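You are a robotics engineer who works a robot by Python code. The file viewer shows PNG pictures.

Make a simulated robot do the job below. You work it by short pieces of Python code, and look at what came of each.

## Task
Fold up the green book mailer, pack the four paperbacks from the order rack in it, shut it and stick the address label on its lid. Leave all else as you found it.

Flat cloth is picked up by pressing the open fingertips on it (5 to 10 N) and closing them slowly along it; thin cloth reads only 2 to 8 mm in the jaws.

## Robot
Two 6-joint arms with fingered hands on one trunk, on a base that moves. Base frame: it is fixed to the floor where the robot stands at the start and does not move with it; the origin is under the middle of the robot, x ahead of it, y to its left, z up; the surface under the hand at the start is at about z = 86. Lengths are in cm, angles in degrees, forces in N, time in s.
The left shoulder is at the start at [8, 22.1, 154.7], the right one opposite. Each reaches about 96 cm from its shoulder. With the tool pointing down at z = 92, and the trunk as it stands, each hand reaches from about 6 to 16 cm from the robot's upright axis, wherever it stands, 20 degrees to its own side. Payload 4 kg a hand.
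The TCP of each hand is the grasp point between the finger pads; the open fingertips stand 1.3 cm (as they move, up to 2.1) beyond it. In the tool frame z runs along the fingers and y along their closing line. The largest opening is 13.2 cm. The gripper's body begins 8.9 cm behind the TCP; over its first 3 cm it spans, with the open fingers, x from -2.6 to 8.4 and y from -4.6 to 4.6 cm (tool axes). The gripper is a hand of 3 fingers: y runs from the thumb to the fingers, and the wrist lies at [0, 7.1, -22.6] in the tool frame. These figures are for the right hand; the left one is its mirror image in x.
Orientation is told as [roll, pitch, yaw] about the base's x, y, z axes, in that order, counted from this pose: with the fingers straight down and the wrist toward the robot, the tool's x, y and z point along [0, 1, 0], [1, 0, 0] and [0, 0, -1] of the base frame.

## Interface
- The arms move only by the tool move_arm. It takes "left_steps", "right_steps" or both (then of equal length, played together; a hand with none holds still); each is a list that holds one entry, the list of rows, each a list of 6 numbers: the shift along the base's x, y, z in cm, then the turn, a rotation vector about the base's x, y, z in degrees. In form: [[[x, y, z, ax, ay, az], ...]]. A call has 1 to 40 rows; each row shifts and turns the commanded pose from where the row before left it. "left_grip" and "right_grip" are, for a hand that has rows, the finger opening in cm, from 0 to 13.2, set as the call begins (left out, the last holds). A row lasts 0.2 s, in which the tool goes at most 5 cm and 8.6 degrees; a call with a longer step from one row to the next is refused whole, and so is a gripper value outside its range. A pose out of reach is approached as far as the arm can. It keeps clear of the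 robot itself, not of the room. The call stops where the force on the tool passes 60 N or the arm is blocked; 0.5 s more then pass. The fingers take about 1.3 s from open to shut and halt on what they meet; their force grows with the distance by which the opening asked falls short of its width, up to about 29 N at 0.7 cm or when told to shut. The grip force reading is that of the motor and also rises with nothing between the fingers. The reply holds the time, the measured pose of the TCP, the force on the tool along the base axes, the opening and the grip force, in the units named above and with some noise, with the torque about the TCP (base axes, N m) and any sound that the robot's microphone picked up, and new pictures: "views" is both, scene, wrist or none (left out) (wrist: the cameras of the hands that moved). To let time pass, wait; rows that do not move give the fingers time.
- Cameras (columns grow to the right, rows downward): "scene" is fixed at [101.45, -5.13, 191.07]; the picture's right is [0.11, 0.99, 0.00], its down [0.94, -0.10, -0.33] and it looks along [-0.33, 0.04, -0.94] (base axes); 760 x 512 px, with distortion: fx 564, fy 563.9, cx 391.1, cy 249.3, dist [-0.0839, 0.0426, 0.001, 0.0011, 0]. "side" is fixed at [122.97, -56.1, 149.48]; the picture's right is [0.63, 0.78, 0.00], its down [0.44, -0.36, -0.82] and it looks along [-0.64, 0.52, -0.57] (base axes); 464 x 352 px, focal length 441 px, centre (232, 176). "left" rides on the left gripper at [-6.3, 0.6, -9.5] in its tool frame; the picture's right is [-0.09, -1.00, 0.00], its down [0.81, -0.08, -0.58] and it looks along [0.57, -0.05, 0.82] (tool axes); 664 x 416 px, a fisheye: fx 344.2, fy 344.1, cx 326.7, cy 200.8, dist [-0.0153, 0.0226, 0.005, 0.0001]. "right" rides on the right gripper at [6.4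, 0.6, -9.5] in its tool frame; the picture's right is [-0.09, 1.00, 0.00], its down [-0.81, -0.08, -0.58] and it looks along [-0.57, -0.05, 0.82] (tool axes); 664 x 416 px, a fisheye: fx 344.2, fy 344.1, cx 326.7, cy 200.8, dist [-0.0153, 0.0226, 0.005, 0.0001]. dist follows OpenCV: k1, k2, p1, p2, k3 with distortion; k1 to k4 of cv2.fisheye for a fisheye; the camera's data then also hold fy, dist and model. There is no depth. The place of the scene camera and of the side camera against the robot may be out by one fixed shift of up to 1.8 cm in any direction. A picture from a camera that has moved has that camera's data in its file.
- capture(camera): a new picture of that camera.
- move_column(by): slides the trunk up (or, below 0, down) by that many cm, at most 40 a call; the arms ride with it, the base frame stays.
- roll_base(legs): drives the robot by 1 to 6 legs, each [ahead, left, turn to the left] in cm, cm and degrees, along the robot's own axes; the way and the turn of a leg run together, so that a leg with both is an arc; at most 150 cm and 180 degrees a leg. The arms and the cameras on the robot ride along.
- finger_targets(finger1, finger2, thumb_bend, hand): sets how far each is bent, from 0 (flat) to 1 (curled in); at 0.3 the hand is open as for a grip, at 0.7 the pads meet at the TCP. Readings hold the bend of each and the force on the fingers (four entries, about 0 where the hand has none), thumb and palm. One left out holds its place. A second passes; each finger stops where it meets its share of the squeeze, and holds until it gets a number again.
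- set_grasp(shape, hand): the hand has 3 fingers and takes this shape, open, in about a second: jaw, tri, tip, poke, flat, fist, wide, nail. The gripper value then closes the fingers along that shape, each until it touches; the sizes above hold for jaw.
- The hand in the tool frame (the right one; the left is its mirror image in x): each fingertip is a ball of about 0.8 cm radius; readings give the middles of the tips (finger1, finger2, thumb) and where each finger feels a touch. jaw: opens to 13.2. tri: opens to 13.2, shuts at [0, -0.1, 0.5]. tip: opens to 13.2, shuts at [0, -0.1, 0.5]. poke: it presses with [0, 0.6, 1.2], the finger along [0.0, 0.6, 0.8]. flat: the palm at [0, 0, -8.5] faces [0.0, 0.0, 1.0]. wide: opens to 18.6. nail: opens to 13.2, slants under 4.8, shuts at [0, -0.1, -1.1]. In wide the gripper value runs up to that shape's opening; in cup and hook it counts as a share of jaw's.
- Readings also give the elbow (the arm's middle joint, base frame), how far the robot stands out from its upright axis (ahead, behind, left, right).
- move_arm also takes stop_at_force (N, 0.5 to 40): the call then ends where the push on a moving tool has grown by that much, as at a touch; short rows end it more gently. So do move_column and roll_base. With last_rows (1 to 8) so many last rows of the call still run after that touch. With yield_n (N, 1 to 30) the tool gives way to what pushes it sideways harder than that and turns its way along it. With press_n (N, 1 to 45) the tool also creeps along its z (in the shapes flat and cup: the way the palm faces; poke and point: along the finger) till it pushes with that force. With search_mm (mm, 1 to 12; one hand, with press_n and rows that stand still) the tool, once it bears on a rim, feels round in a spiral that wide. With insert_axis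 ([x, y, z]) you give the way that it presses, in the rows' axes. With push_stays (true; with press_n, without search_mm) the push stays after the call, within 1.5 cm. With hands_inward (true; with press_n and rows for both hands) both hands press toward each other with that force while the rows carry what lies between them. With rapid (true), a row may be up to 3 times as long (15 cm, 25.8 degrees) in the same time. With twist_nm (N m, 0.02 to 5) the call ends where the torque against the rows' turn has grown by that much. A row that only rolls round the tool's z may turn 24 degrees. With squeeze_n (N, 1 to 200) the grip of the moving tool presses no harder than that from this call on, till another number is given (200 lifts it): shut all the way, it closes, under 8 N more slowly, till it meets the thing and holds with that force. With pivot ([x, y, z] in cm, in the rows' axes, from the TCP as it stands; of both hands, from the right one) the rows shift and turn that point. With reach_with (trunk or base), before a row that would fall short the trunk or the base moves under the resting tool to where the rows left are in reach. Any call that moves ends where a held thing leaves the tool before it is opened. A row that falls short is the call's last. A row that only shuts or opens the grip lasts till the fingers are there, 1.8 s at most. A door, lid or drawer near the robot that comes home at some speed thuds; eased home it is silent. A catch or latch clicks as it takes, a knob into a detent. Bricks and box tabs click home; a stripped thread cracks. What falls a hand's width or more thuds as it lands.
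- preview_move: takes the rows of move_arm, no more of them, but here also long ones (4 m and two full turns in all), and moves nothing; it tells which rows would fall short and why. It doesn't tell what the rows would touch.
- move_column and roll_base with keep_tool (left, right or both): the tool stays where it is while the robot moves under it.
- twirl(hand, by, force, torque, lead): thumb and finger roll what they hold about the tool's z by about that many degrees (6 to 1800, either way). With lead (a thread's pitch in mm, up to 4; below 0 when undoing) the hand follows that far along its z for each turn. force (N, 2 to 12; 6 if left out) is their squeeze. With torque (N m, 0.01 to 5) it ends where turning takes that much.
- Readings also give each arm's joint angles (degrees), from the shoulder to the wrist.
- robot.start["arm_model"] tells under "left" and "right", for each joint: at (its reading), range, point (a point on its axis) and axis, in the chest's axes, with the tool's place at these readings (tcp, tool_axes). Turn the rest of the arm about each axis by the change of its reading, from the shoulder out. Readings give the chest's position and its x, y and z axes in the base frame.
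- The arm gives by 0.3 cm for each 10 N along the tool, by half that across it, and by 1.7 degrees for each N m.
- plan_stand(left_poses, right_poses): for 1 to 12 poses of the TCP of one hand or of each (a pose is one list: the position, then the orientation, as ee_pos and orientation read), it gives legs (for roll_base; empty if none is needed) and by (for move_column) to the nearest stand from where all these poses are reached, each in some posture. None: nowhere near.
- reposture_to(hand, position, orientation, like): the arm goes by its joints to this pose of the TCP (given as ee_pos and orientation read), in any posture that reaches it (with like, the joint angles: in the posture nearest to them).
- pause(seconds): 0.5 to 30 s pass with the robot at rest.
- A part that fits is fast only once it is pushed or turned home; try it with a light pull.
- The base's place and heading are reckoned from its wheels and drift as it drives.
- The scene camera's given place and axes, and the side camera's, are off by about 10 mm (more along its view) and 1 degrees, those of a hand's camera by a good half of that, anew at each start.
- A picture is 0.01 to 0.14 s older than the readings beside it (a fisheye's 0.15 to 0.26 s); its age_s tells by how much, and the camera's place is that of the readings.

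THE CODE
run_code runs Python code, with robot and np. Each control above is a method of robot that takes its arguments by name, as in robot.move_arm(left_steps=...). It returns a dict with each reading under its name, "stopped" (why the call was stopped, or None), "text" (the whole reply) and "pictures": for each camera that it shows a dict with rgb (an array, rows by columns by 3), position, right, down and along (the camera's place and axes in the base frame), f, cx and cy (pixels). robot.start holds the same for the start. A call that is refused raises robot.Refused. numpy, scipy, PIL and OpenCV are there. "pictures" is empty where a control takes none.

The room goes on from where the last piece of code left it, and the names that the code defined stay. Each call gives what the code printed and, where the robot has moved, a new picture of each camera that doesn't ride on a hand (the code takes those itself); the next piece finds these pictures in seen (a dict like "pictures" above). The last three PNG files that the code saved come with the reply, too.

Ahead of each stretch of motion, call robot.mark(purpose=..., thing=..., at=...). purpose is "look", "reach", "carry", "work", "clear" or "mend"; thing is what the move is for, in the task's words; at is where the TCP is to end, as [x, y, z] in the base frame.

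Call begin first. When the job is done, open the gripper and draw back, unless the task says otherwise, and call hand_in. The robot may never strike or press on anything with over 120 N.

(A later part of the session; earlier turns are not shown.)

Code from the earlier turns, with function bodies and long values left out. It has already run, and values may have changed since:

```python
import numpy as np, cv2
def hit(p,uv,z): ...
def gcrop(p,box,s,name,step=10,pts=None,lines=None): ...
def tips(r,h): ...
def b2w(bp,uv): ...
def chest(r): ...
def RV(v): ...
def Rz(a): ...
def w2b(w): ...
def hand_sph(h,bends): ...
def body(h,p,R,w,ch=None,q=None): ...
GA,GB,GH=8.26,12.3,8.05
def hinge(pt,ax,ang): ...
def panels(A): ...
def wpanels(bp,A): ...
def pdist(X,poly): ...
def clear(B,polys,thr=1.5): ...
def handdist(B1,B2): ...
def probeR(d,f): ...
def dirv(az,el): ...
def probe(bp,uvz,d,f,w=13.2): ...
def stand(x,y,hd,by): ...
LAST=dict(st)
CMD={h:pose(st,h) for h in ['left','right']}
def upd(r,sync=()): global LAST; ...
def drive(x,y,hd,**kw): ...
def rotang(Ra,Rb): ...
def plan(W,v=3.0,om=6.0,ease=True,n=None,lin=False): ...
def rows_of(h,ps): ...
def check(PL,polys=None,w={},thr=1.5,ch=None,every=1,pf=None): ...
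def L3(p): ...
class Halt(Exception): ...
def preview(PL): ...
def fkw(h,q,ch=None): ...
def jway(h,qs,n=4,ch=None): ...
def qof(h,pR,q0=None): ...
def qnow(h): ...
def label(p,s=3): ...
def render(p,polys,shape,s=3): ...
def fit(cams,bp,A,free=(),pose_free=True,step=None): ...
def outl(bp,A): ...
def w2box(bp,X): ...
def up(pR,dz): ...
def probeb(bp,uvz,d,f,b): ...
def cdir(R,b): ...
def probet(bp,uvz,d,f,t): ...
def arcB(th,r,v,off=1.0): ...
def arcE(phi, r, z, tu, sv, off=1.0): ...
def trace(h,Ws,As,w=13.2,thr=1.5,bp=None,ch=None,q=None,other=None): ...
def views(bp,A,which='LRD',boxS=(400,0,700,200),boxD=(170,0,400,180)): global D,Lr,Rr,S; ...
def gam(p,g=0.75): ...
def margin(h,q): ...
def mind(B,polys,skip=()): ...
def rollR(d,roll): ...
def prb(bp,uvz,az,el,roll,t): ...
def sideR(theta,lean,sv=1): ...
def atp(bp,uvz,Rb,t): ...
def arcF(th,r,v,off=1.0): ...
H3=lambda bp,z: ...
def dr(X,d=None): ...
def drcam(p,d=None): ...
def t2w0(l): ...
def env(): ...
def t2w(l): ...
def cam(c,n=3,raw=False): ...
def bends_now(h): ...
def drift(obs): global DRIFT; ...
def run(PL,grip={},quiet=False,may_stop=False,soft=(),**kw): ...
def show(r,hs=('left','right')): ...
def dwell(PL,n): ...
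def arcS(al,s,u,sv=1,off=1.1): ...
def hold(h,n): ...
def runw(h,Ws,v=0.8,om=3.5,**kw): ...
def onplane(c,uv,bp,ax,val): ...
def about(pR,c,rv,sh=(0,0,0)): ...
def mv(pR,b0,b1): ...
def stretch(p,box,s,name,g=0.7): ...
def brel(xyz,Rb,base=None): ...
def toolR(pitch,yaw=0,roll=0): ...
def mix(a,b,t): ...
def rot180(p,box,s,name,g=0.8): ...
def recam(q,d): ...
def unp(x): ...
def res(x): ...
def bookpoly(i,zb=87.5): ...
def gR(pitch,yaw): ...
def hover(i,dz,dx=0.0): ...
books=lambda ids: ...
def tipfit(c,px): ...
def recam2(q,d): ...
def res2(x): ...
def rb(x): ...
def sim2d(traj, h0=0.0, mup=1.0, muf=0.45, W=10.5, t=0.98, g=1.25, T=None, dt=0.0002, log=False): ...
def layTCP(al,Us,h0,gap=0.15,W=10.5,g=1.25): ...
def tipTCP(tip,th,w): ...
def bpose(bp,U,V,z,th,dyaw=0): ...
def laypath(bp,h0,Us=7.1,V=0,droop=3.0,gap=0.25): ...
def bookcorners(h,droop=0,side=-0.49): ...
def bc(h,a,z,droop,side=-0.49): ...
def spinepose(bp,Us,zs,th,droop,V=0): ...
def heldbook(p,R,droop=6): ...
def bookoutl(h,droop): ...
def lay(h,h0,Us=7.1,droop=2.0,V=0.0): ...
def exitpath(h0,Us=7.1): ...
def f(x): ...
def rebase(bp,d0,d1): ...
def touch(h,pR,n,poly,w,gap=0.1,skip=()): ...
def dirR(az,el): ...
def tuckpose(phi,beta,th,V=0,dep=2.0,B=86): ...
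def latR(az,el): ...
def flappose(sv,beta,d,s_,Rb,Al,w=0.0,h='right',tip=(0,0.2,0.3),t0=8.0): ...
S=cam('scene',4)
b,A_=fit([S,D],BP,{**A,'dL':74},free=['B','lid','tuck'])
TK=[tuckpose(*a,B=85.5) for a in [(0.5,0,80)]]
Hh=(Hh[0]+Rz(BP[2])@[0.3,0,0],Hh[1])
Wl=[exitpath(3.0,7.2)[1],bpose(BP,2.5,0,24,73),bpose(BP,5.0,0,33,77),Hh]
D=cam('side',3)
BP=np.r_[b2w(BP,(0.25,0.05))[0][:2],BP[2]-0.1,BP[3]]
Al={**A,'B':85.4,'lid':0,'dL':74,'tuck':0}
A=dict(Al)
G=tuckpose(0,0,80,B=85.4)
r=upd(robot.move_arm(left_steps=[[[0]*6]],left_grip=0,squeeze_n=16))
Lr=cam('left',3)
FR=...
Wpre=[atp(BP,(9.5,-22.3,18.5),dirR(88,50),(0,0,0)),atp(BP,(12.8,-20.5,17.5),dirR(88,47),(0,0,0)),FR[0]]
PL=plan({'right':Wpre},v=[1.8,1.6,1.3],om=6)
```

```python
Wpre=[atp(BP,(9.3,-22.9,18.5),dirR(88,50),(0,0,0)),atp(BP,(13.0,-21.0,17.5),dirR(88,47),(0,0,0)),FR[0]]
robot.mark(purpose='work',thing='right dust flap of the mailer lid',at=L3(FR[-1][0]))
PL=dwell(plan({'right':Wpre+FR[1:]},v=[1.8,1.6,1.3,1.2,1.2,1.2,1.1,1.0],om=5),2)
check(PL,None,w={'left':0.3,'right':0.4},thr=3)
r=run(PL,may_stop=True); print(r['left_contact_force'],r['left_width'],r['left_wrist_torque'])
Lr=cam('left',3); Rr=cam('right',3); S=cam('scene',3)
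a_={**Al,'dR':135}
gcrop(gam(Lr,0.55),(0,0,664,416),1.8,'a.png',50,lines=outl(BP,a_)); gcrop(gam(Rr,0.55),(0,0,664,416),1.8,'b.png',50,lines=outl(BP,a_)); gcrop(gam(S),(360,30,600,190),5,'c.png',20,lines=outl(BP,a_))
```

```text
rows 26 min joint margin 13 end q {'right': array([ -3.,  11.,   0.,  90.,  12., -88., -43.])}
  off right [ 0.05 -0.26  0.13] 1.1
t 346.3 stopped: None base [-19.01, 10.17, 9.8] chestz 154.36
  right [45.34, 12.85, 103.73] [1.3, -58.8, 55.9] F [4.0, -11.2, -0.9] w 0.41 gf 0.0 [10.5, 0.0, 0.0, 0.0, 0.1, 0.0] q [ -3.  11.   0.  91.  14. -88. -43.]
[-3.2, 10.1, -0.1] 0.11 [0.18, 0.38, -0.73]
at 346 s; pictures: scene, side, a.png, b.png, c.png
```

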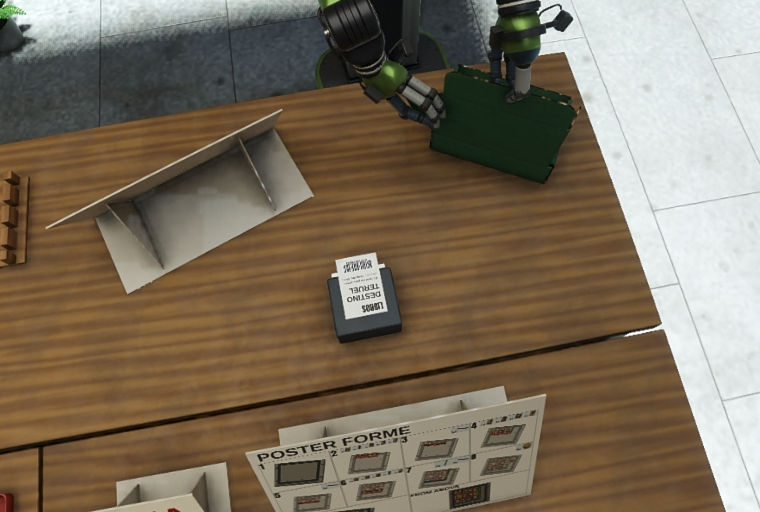

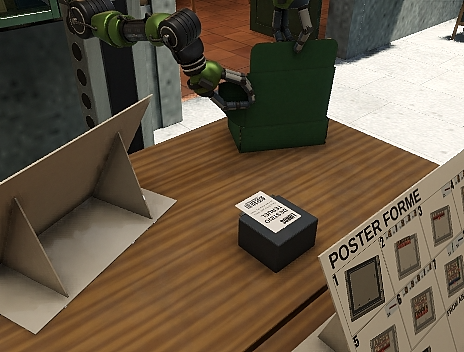

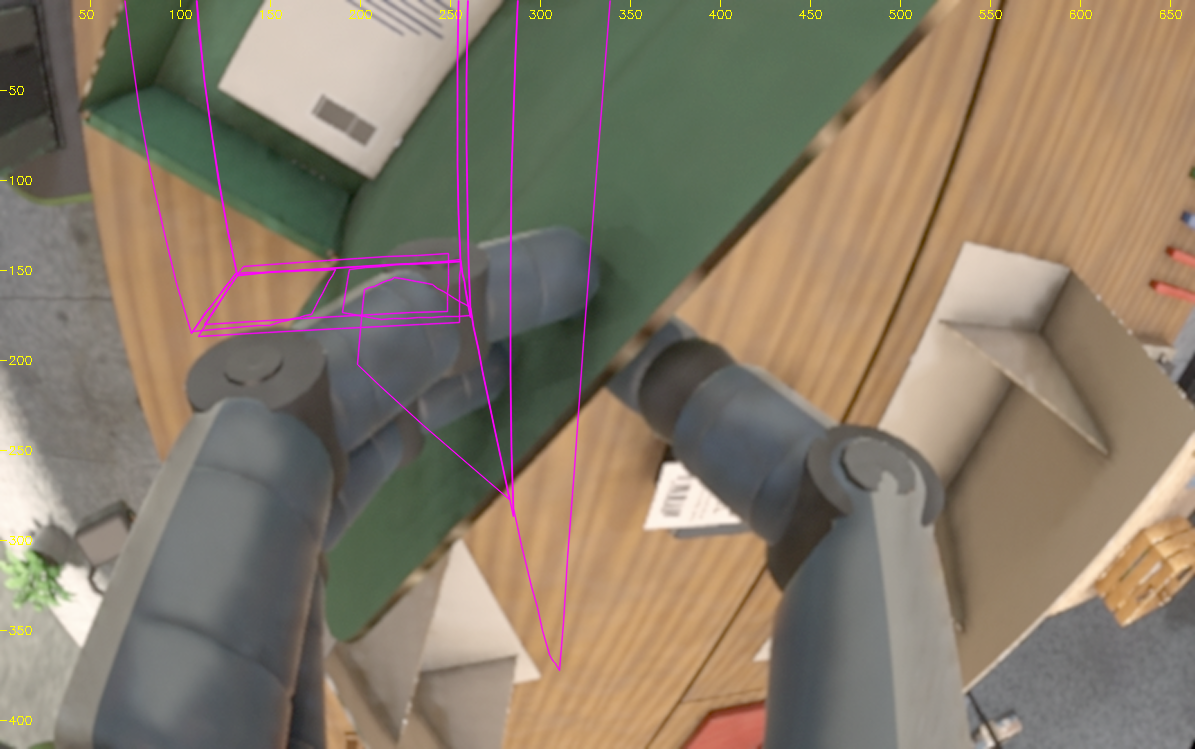

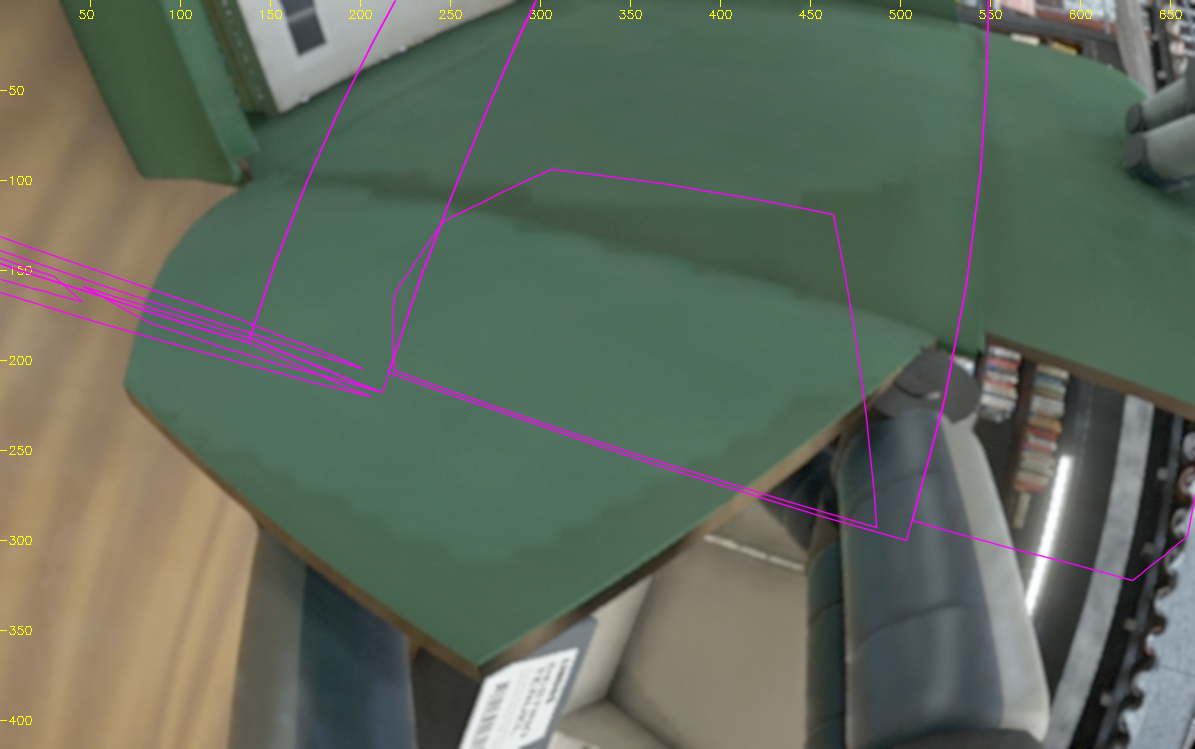

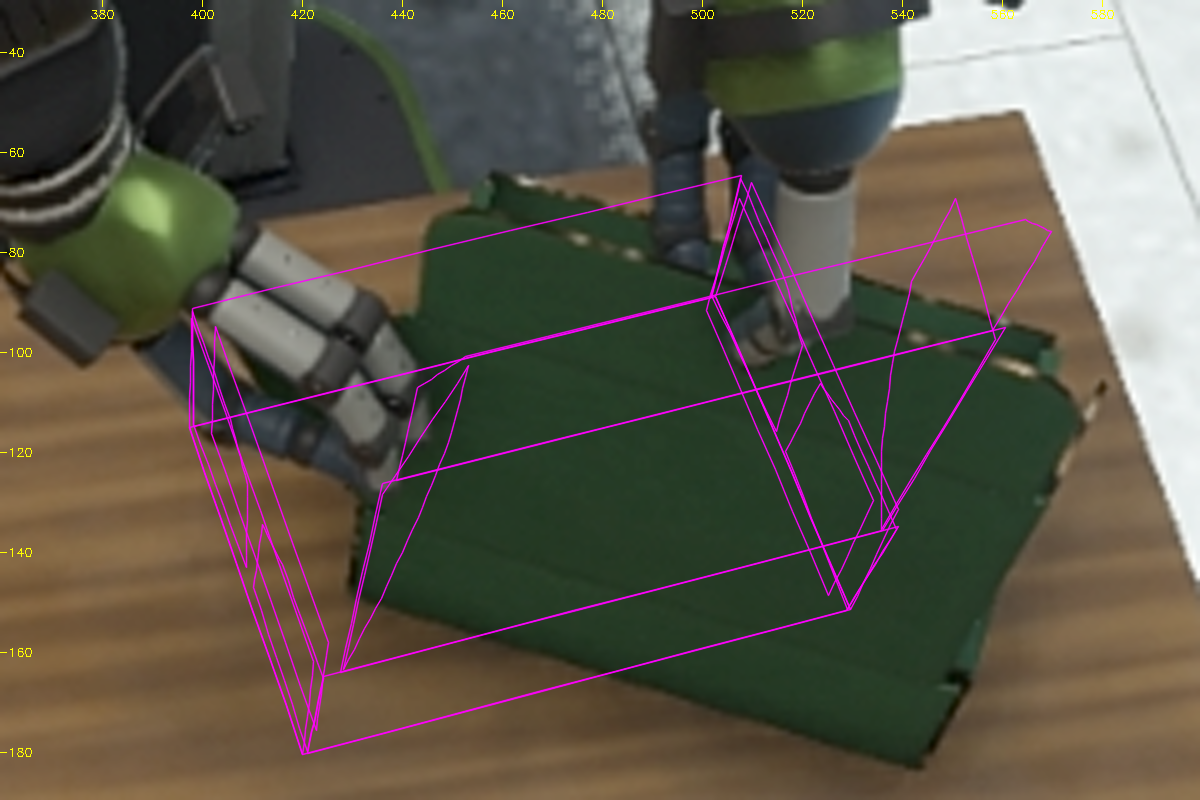

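```python
S=cam('scene',5); D=cam('side',5)
g=np.r_[hit(S,[(429.5,147),(544.5,183)],86.2).mean(0)[:2],0]; yaw0=-26
c0=g[:2]-Rz(yaw0)[:2,0]*8.3
b,A_=fit([S,D],np.r_[c0,yaw0,86.27],{**Al,'dR':25},free=['B','lid','tuck'])
b,A_=fit([S,D],b,A_,free=['B','lid','tuck'])
print(w2box(b,tips(LAST,'right')),w2box(b,tips(LAST,'left')),LAST['right_touch'],LAST['left_touch'],LAST['left_fingertips'])
gcrop(gam(S),(360,30,600,190),5,'a.png',20,lines=outl(b,A_)); gcrop(gam(D),(190,10,350,170),6,'b.png',20,lines=outl(b,A_))
gcrop(gam(Rr,0.55),(0,0,664,416),1.8,'c.png',50,lines=outl(b,A_))
```

```text
fit [ 39.54  28.37 -24.65  86.27] {'B': 85, 'lid': 0, 'dL': 74, 'eBL': 90, 'F': 86, 'eFL': 90, 'SL': 90, 'IL': 180, 'eFR': 90, 'eBR': 90, 'SR': 90, 'IR': 180, 'tuck': -2, 'dR': 25}
fit [ 39.55  28.37 -24.64  86.27] {'B': 85, 'lid': 0, 'dL': 74, 'eBL': 90, 'F': 86, 'eFL': 90, 'SL': 90, 'IL': 180, 'eFR': 90, 'eBR': 90, 'SR': 90, 'IR': 180, 'tuck': -2, 'dR': 25}
[[ 10.67 -10.37  18.16]
 [ 13.15 -10.85  18.02]
 [ 11.65 -11.86  16.33]] [[ 9.73  0.78 29.41]
 [ 9.91 -2.11 28.81]
 [11.46  0.33 29.67]] [[1.82, 3.56, -2.62], None, None] [None, [1.54, 1.27, 1.21], [-0.23, -0.63, 0.3]] [[-1.28, 0.14, 0.43], [1.22, 1.7, 0.74], [0.07, -1.06, 0.35]]
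at 346 s; pictures: a.png, b.png, c.png
```

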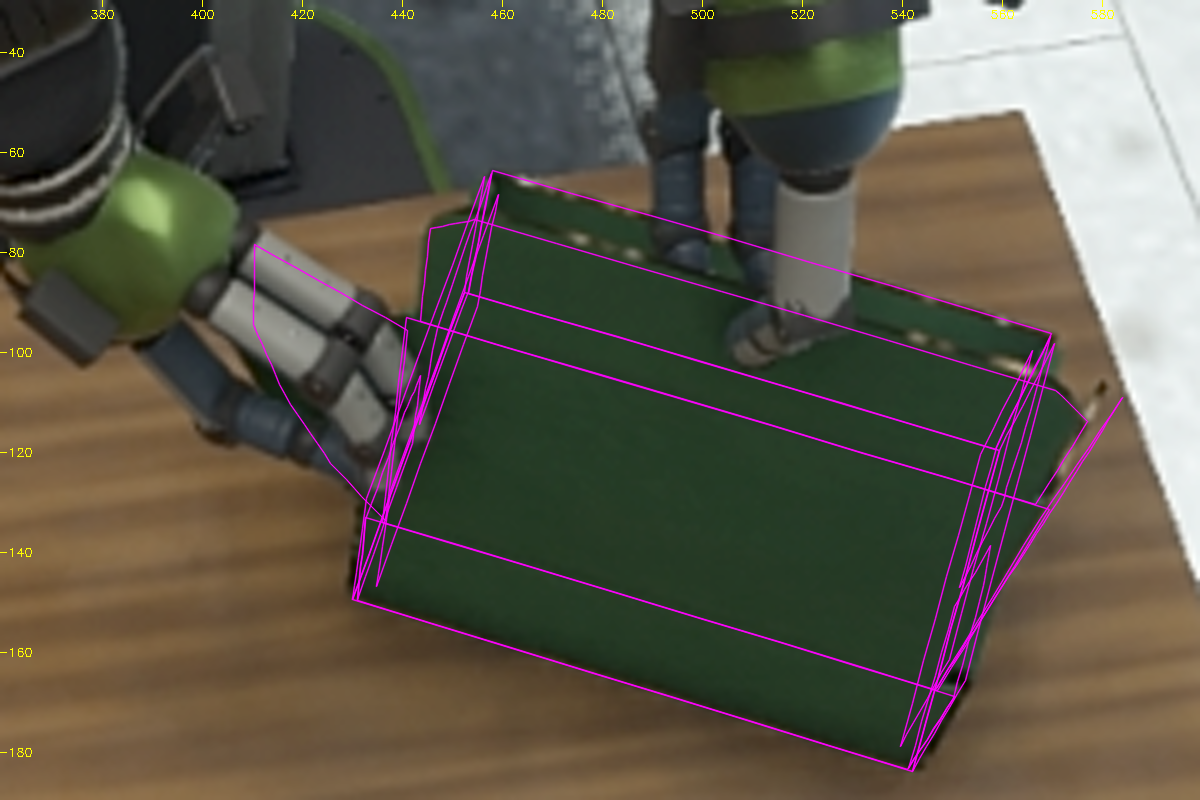

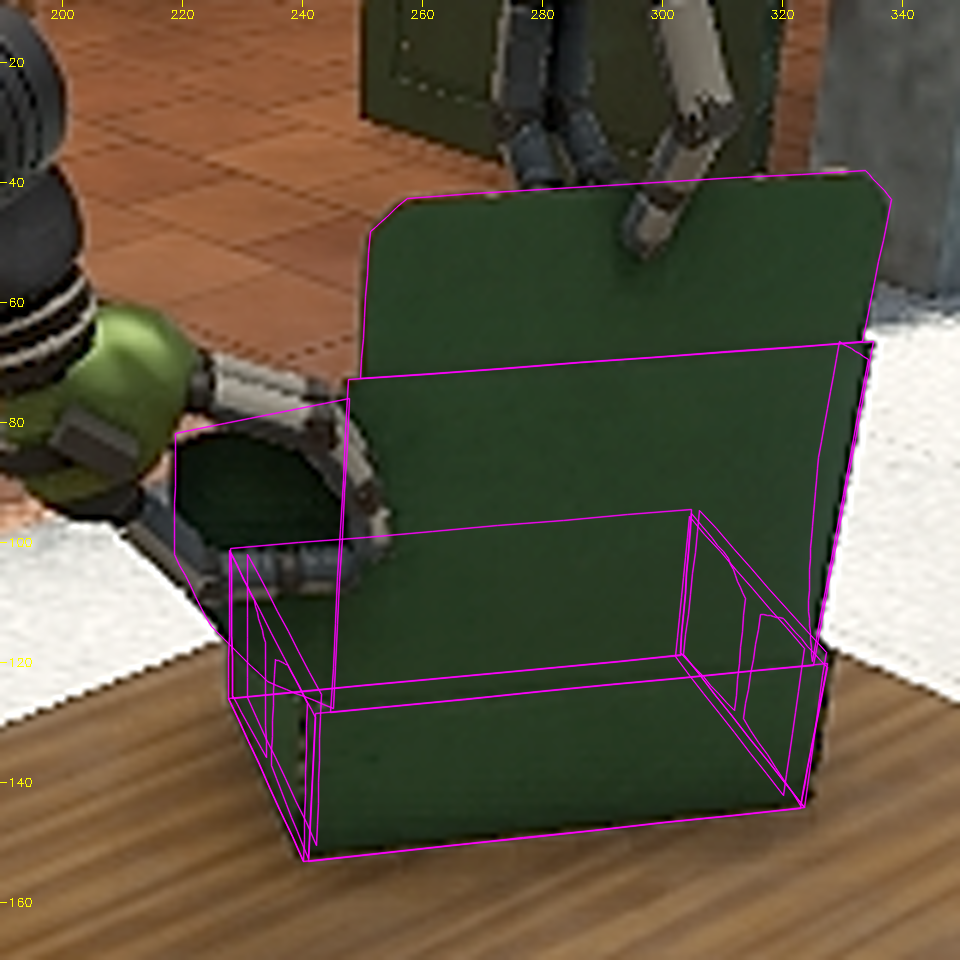

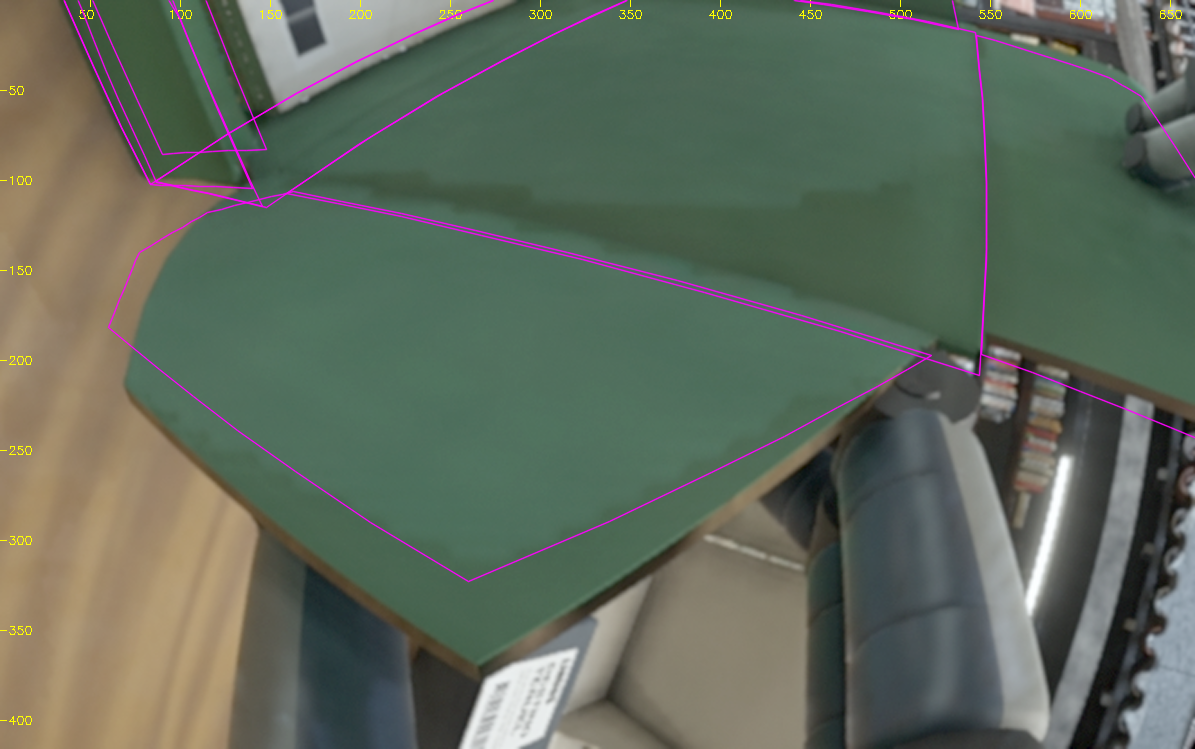

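```python
BP=b.copy(); A={**Al,'B':85,'lid':0,'tuck':-1,'dR':15}
p,R=CMD['right']; print(np.round(Rz(-BP[2])@R,2))
Wr=[(p-R[:,2]*2.5+Rz(BP[2])@[0.5,-0.5,0],R),atp(BP,(11.3,-17.5,17),dirR(92,31),(0,0,0)),atp(BP,(12.2,-19.5,14),dirR(102,30),(0,0,0))]
PL=plan({'right':Wr},v=[1.0,1.4,1.4],om=4)
check(PL,wpanels(BP,A),w={'left':0.3,'right':0.4},thr=0.6)
print(clear(body('right',*Wr[-1],0.4,chest(LAST),qof('right',Wr[-1])),env(),8))
```

```text
[[-0.99  0.08  0.13]
 [ 0.15  0.52  0.84]
 [ 0.    0.85 -0.53]]
0  right ['lid:f1m:-0.6', 'dR:f1p:-0.6']
1  right ['lid:f1m:-0.4', 'dR:f1m:-0.4']
2  right ['lid:f1m:0.1', 'dR:f1m:-0.2']
3  right ['dR:f1m:0.1']
4  right ['dR:f1m:0.2']
5  right ['dR:f1m:0.3']
6  right ['dR:f1m:0.5']
rows 11 min joint margin 23 end q {'right': array([ 10.,  13.,   0.,  82.,  19., -90., -76.])}
['card:wrist:4.3']
at 346 s; pictures: none, as the robot has not moved
```

```python
robot.mark(purpose='mend',thing='right dust flap of the mailer lid',at=L3(Wr[-1][0]))
r=run(PL,may_stop=True); print(r['left_contact_force'],r['left_fingertips'],r['left_ee_pos'],r['left_orientation'],r['left_wrist_torque'])
S=cam('scene',5); D=cam('side',5)
b,A_=fit([S,D],BP,{**A,'dR':5},free=['B','lid','tuck'])
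print(w2box(b,tips(LAST,'left')))
Rr=cam('right',3); Lr=cam('left',3)
gcrop(gam(S),(360,30,600,190),5,'a.png',20,lines=outl(b,A_)); gcrop(gam(Lr,0.55),(0,0,664,416),1.8,'b.png',50,lines=outl(b,A_))
gcrop(gam(Rr,0.55),(0,0,664,416),1.8,'c.png',50,lines=outl(b,A_))
```

```text
t 349.1 stopped: None base [-19.01, 10.17, 9.8] chestz 154.36
  right [42.49, 5.55, 100.28] [0.2, -60.0, 77.4] F [0.5, -0.1, 0.4] w 0.34 gf 0.1 [0.1, 0.0, 0.0, 0.0, 0.1, 0.0] q [ 10.  12.   0.  83.  20. -90. -77.]
[0.1, 2.1, 0.5] [[-1.22, -0.04, 0.34], [1.2, 1.35, 0.65], [0.07, -1.06, 0.35]] [48.91, 23.46, 116.1] [-0.2, 9.8, -169.6] [0.08, 0.17, -0.29]
fit [ 39.26  27.56 -21.68  86.27] {'B': 85, 'lid': -1, 'dL': 74, 'eBL': 90, 'F': 86, 'eFL': 90, 'SL': 90, 'IL': 180, 'eFR': 90, 'eBR': 90, 'SR': 90, 'IR': 180, 'tuck': 1, 'dR': 5}
[[ 9.92  0.84 29.51]
 [10.09 -1.91 28.96]
 [11.46  0.28 29.67]]
at 349 s; pictures: scene, side, a.png, b.png, c.png
```

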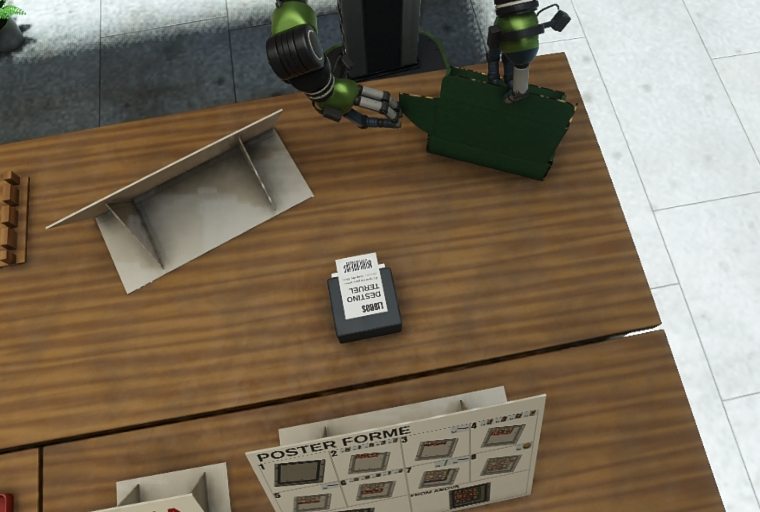

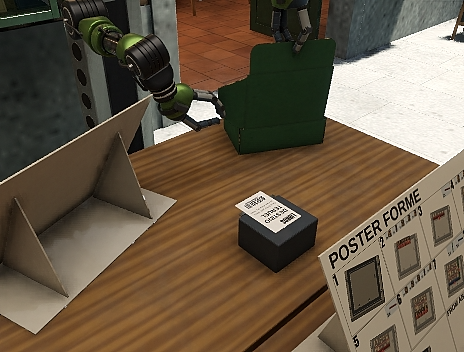

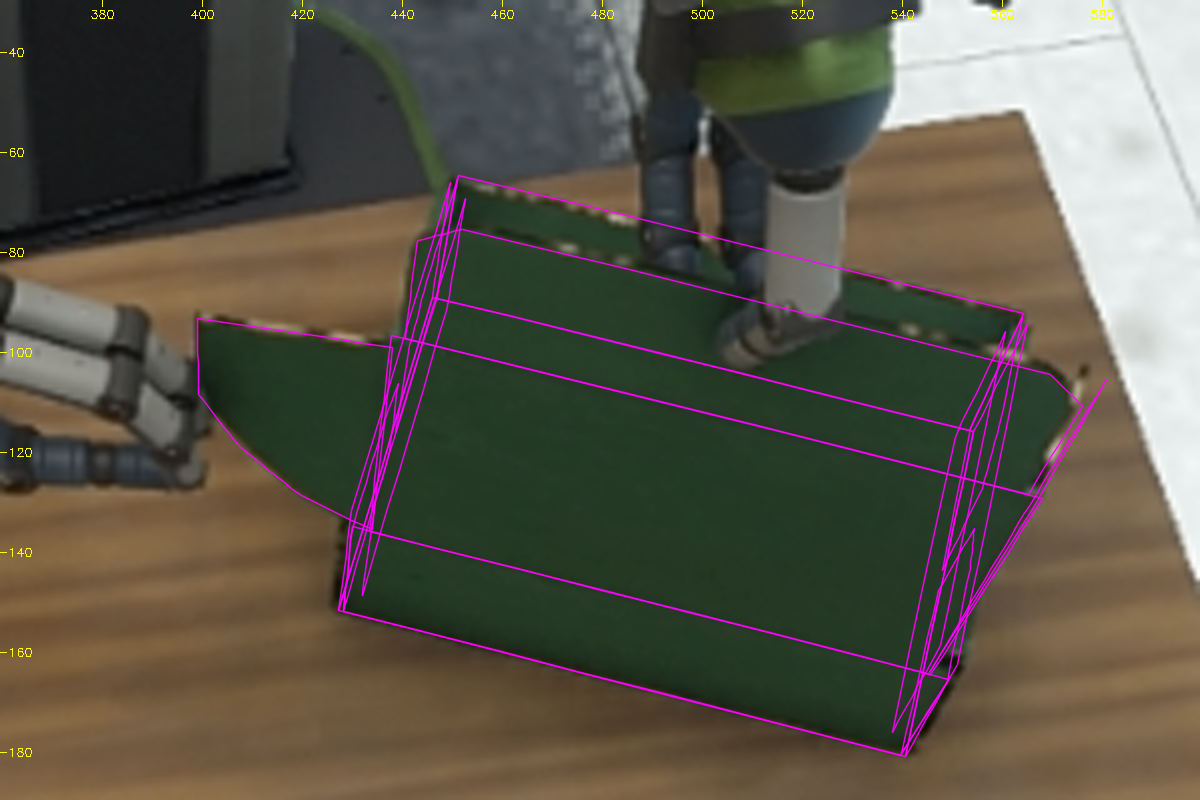

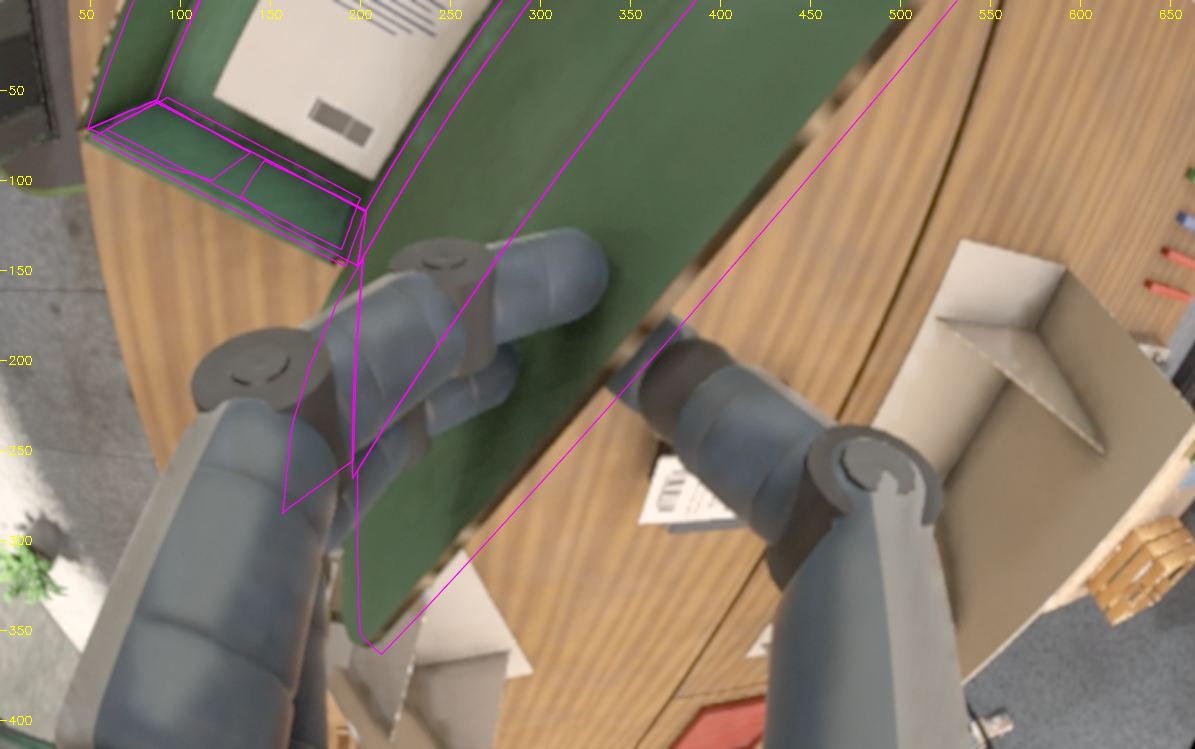

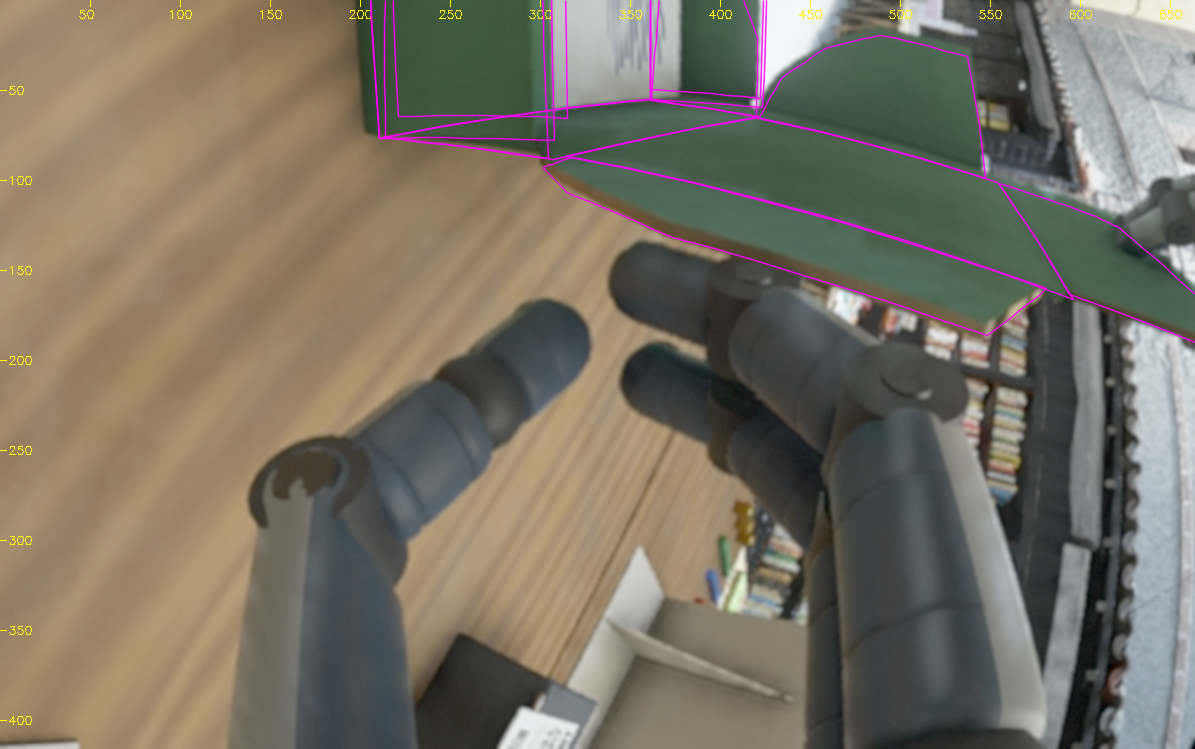

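```python
BP=np.r_[b2w(b,(-0.15,-0.3))[0][:2],b[2],b[3]]; A={**A,'B':85,'lid':0,'tuck':0,'dR':3,'dL':78}
def tuckpose(phi,beta,th,rho,V=0,dep=2.3,B=85):
    hb=np.radians(B); H=np.array([GA+GH*np.cos(hb),V,GH*np.sin(hb)]); a=np.radians(B+phi); b=np.radians(B+phi+beta)
    X=H+15.9*np.array([np.cos(a),0,np.sin(a)])+(7.6-dep)*np.array([np.cos(b),0,np.sin(b)])
    R=gR(90-th,BP[2])@RV([0,rho,0]); return b2w(BP,X)[0]-R@[0,0,0.4],R
TA=[(0,0,84),(6,14,70),(3,40,52),(-2,70,34),(-6,101,14)]
for rho in (25,35,42):
    TK=[tuckpose(*a,rho) for a in TA]; print(rho)
    trace('left',TK,[{'lid':a,'tuck':b_} for a,b_,_ in TA],w=0.3,thr=2.5)
```

```text
25
0 [  -7.   39.    0.   72.   38.  -74. -172.] 8.58 ['tuck:f1d:-0.0'] f2d-f2d:14.8
1 [  -4.   26.    0.   88.   47.  -69. -172.] 11.2 ['tuck:f1d:0.1'] f2d-f1d:15.1
2 [   1.   19.    0.   91.   65.  -58. -172.] 18.38 ['tuck:f2d:0.1'] f2d-f1d:14.7
3 [   7.   19.    0.   79.   94.  -57. -172.] 30.51 ['tuck:f2d:0.1'] f2d-f1d:13.8
4 [  12.   42.    0.   27.  129.  -82. -172.] 53.08 ['tuck:f2d:0.0'] f2d-f1d:12.9
35
0 [  -5.   41.    0.   64.   48.  -74. -172.] 9.21 ['tuck:f1d:-0.0'] f2d-f2d:15.0
1 [  -1.   29.    0.   80.   58.  -71. -172.] 12.14 ['tuck:f1d:0.1'] f2d-f1d:15.3
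2 [   3.   24.    0.   81.   76.  -64. -172.] 19.83 ['tuck:f1d:0.1'] f2d-f1d:14.9
3 [   8.   29.    0.   61.  101.  -67. -172.] 32.01 ['tuck:f2d:0.1'] f2d-f1d:14.0
4 [  11.   45.    0.   27.  122.  -86. -172.] 50.51 ['tuck:f2d:-0.0', 'dL:cam:1.7'] f2d-f1d:13.0
42
0 [  -3.   43.    0.   56.   55.  -74. -172.] 9.98 ['tuck:f1d:-0.1'] f2d-f2d:15.1
1 [   1.   32.    0.   72.   65.  -72. -172.] 12.98 ['tuck:f1d:0.1'] f2d-f1d:15.4
2 [   5.   28.    0.   71.   83.  -68. -172.] 21.0 ['tuck:f1d:0.1'] f2d-f1d:15.0
3 [   9.   44.    0.   29.  108.  -77. -172.] 36.67 ['tuck:f2d:0.1'] f2d-f1d:14.1
4 [  10.   52.    0.   15.  119.  -92. -172.] 45.05 ['tuck:f2d:-0.0', 'dL:cam:0.5'] f2d-f1d:13.1
at 349 s; pictures: none, as the robot has not moved
```

```python
for rho in (-20,-30,-40):
    TK=[tuckpose(*a,rho) for a in TA]; print(rho)
    trace('left',TK,[{'lid':a,'tuck':b_} for a,b_,_ in TA],w=0.3,thr=2.5)
```

```text
-20
0 [ -25.   31.    0.   86.  -11.  -69. -172.] 8.37 ['tuck:f2d:0.0'] f2d-f2d:14.4
1 [ -24.   18.    0.  102.  -10.  -58. -172.] 7.59 ['tuck:f2d:0.1'] f2d-f1d:14.7
2 [ -22.    6.    0.  107.  -11.  -33. -172.] 5.08 ['tuck:f2d:0.1'] f2d-f1d:14.4
3 [ -22.   -1.    0.  101.  -70.   -6. -122.] 0.01 ['tuck:f1d:0.1'] f2m-f1d:13.4
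4 [ -22.   -0.    0.   82. -164.  -36.  -17.] 1.86 ['tuck:f1d:0.1'] f2m-f1d:12.4
-30
0 [ -29.   30.    0.   85.  -22.  -66. -172.] 7.99 ['tuck:f2d:-0.0'] f2d-f2d:14.5
1 [ -28.   17.    0.  100.  -24.  -55. -172.] 5.99 ['tuck:f2d:0.1'] f2m-f1d:14.7
2 [ -28.    6.    0.  104.  -36.  -33. -170.] 0.0 ['tuck:f1d:0.1'] f2m-f1d:14.2
3 [ -27.    0.    0.   97.  -96.  -18. -103.] 0.02 ['tuck:f1d:0.1'] f2m-f1d:13.1
4 [ -27.    2.    0.   79. -151.  -42.  -40.] 0.0 ['tuck:f1d:0.0'] f2p-f1d:11.8
-40
0 [ -32.   29.    0.   82.  -34.  -63. -172.] 7.16 ['tuck:f2d:-0.0'] wrist-wrist:14.2
1 [ -32.   16.    0.   97.  -39.  -53. -172.] 3.86 ['tuck:f2d:0.1'] f2m-f1d:14.5
2 [ -32.    7.    0.   99.  -58.  -36. -156.] 0.0 ['tuck:f2d:0.1'] f2p-f1d:13.8
3 [ -32.    3.    0.   92. -104.  -31. -102.] 0.0 ['tuck:f1d:0.1'] f2p-f1d:12.4
4 [ -32.    6.    0.   73. -141.  -52.  -56.] 0.0 ['tuck:f1d:-0.0'] box-f1d:10.5
at 349 s; pictures: none, as the robot has not moved
```

```python
def tuckpose(phi,beta,th,rho,tw=0,V=0,dep=2.1,B=85):
    hb=np.radians(B); H=np.array([GA+GH*np.cos(hb),V,GH*np.sin(hb)]); a=np.radians(B+phi); b=np.radians(B+phi+beta)
    X=H+15.9*np.array([np.cos(a),0,np.sin(a)])+(7.6-dep)*np.array([np.cos(b),0,np.sin(b)])
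    R=gR(90-th,BP[2]+tw)@RV([0,rho,0]); return b2w(BP,X)[0]-R@[0,0,0.4],R
print(w2box(BP,CMD['left'][0]),w2box(BP,tuckpose(0,0,80,0,32)[0]))
TA=[(5,10,70,-20,17),(6,28,57,-37,3),(3,50,43,-38,0),(-2,75,29,-36,0),(-6,101,14,-33,0)]
TK=[tuckpose(*a) for a in TA]
trace('left',TK,[{'lid':a[0],'tuck':a[1]} for a in TA],w=0.3,thr=2.5)
PL=dwell(plan({'left':TK},v=1.0,om=5),1); check(PL,None,w={'left':0.3,'right':0.4}); print(preview(PL))
```

```text
[[10.75 -0.09 29.8 ]] [[10.77 -0.04 29.73]]
0 [ -28.   22.    0.   96.  -31.  -62. -170.] 0.0 ['tuck:f2d:-0.3'] f2m-f1d:14.3
1 [ -32.   10.    0.  101.  -49.  -43. -165.] 0.0 ['tuck:f2d:0.0'] f2m-f1d:14.4
2 [ -31.    3.    0.  100.  -73.  -29. -135.] 0.0 ['tuck:f1d:0.1'] f2p-f1d:13.8
3 [ -30.    1.    0.   92. -117.  -29.  -85.] 0.0 ['tuck:f1d:0.1'] f2p-f1d:12.6
4 [ -29.    3.    0.   78. -147.  -45.  -46.] 0.0 ['tuck:f1d:0.0'] f2p-f1d:11.6
4  left IK e=0.0 q=[ -27.   23.    0.   95.  -29.  -64. -168.]
5  left IK e=0.0 q=[ -29.   21.    0.   96.  -32.  -62. -170.]
6  left IK e=0.0 q=[ -30.   18.    0.   98.  -35.  -58. -170.]
7  left IK e=0.0 q=[ -30.   15.    0.  100.  -39.  -53. -169.]
8  left IK e=0.0 q=[ -31.   12.    0.  101.  -43.  -48. -168.]
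rows 21 min joint margin 2 end q {'left': array([ -29.,    3.,    0.,   78., -147.,  -45.,  -46.])}
every row is in reach
left fingertips at the last pose, as now bent (base frame): [[44.7, 26.2, 110.0], [45.1, 24.0, 108.3], [45.3, 24.9, 110.9]]
at 349 s; pictures: scene, side
```

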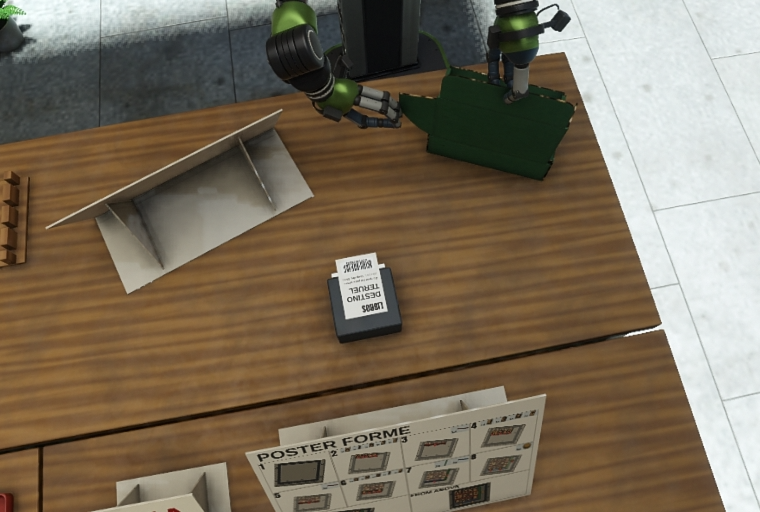

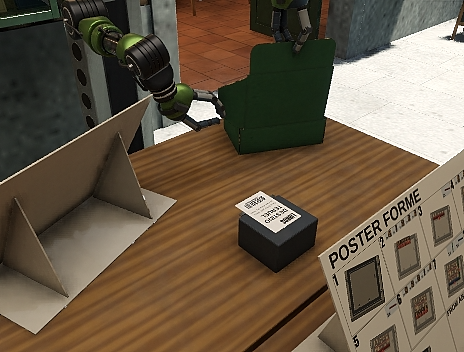

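```python
TA=[(5,10,70,-20,21),(6,28,57,-36,7),(3,50,43,-38,0),(-2,75,29,-36,0),(-6,101,14,-33,0)]
TK=[tuckpose(*a) for a in TA]
robot.mark(purpose='work',thing='tuck of the mailer lid',at=L3(TK[-1][0]))
r=run(plan({'left':TK[:3]},v=1.0,om=5),may_stop=True); print(r['left_fingertips'],r['left_wrist_torque'],r.get('left_touch'))
S=cam('scene',3); D=cam('side',3); a_={**A,'lid':3,'tuck':50}
gcrop(gam(S),(360,30,600,190),5,'a.png',20,lines=outl(BP,a_)); gcrop(gam(D),(190,10,350,170),6,'b.png',20,lines=outl(BP,a_))
Lr=cam('left',2); gcrop(gam(Lr,0.55),(0,0,664,416),1.8,'c.png',50,lines=outl(BP,a_))
```

```text
off left [-0.17  0.19  0.66] 0.4
t 352.4 stopped: None base [-19.01, 10.18, 9.8] chestz 154.44
  left [43.58, 25.38, 114.73] [-38.4, 47.2, 157.9] F [-0.1, 4.8, 11.8] w 0.14 gf 16.2 [7.0, 6.6, 0.0, 0.1, 18.8, 0.1] q [ -31.    2.    0.  102.  -72.  -29. -137.]
[[-1.26, 0.19, 0.44], [1.19, 0.5, 0.32], [0.01, -1.28, 0.41]] [-0.09, -0.04, -0.02] [[-1.02, -0.37, 0.59], [1.23, -0.08, 0.43], [-0.09, -0.62, 0.38]]
at 353 s; pictures: scene, side, a.png, b.png, c.png
```

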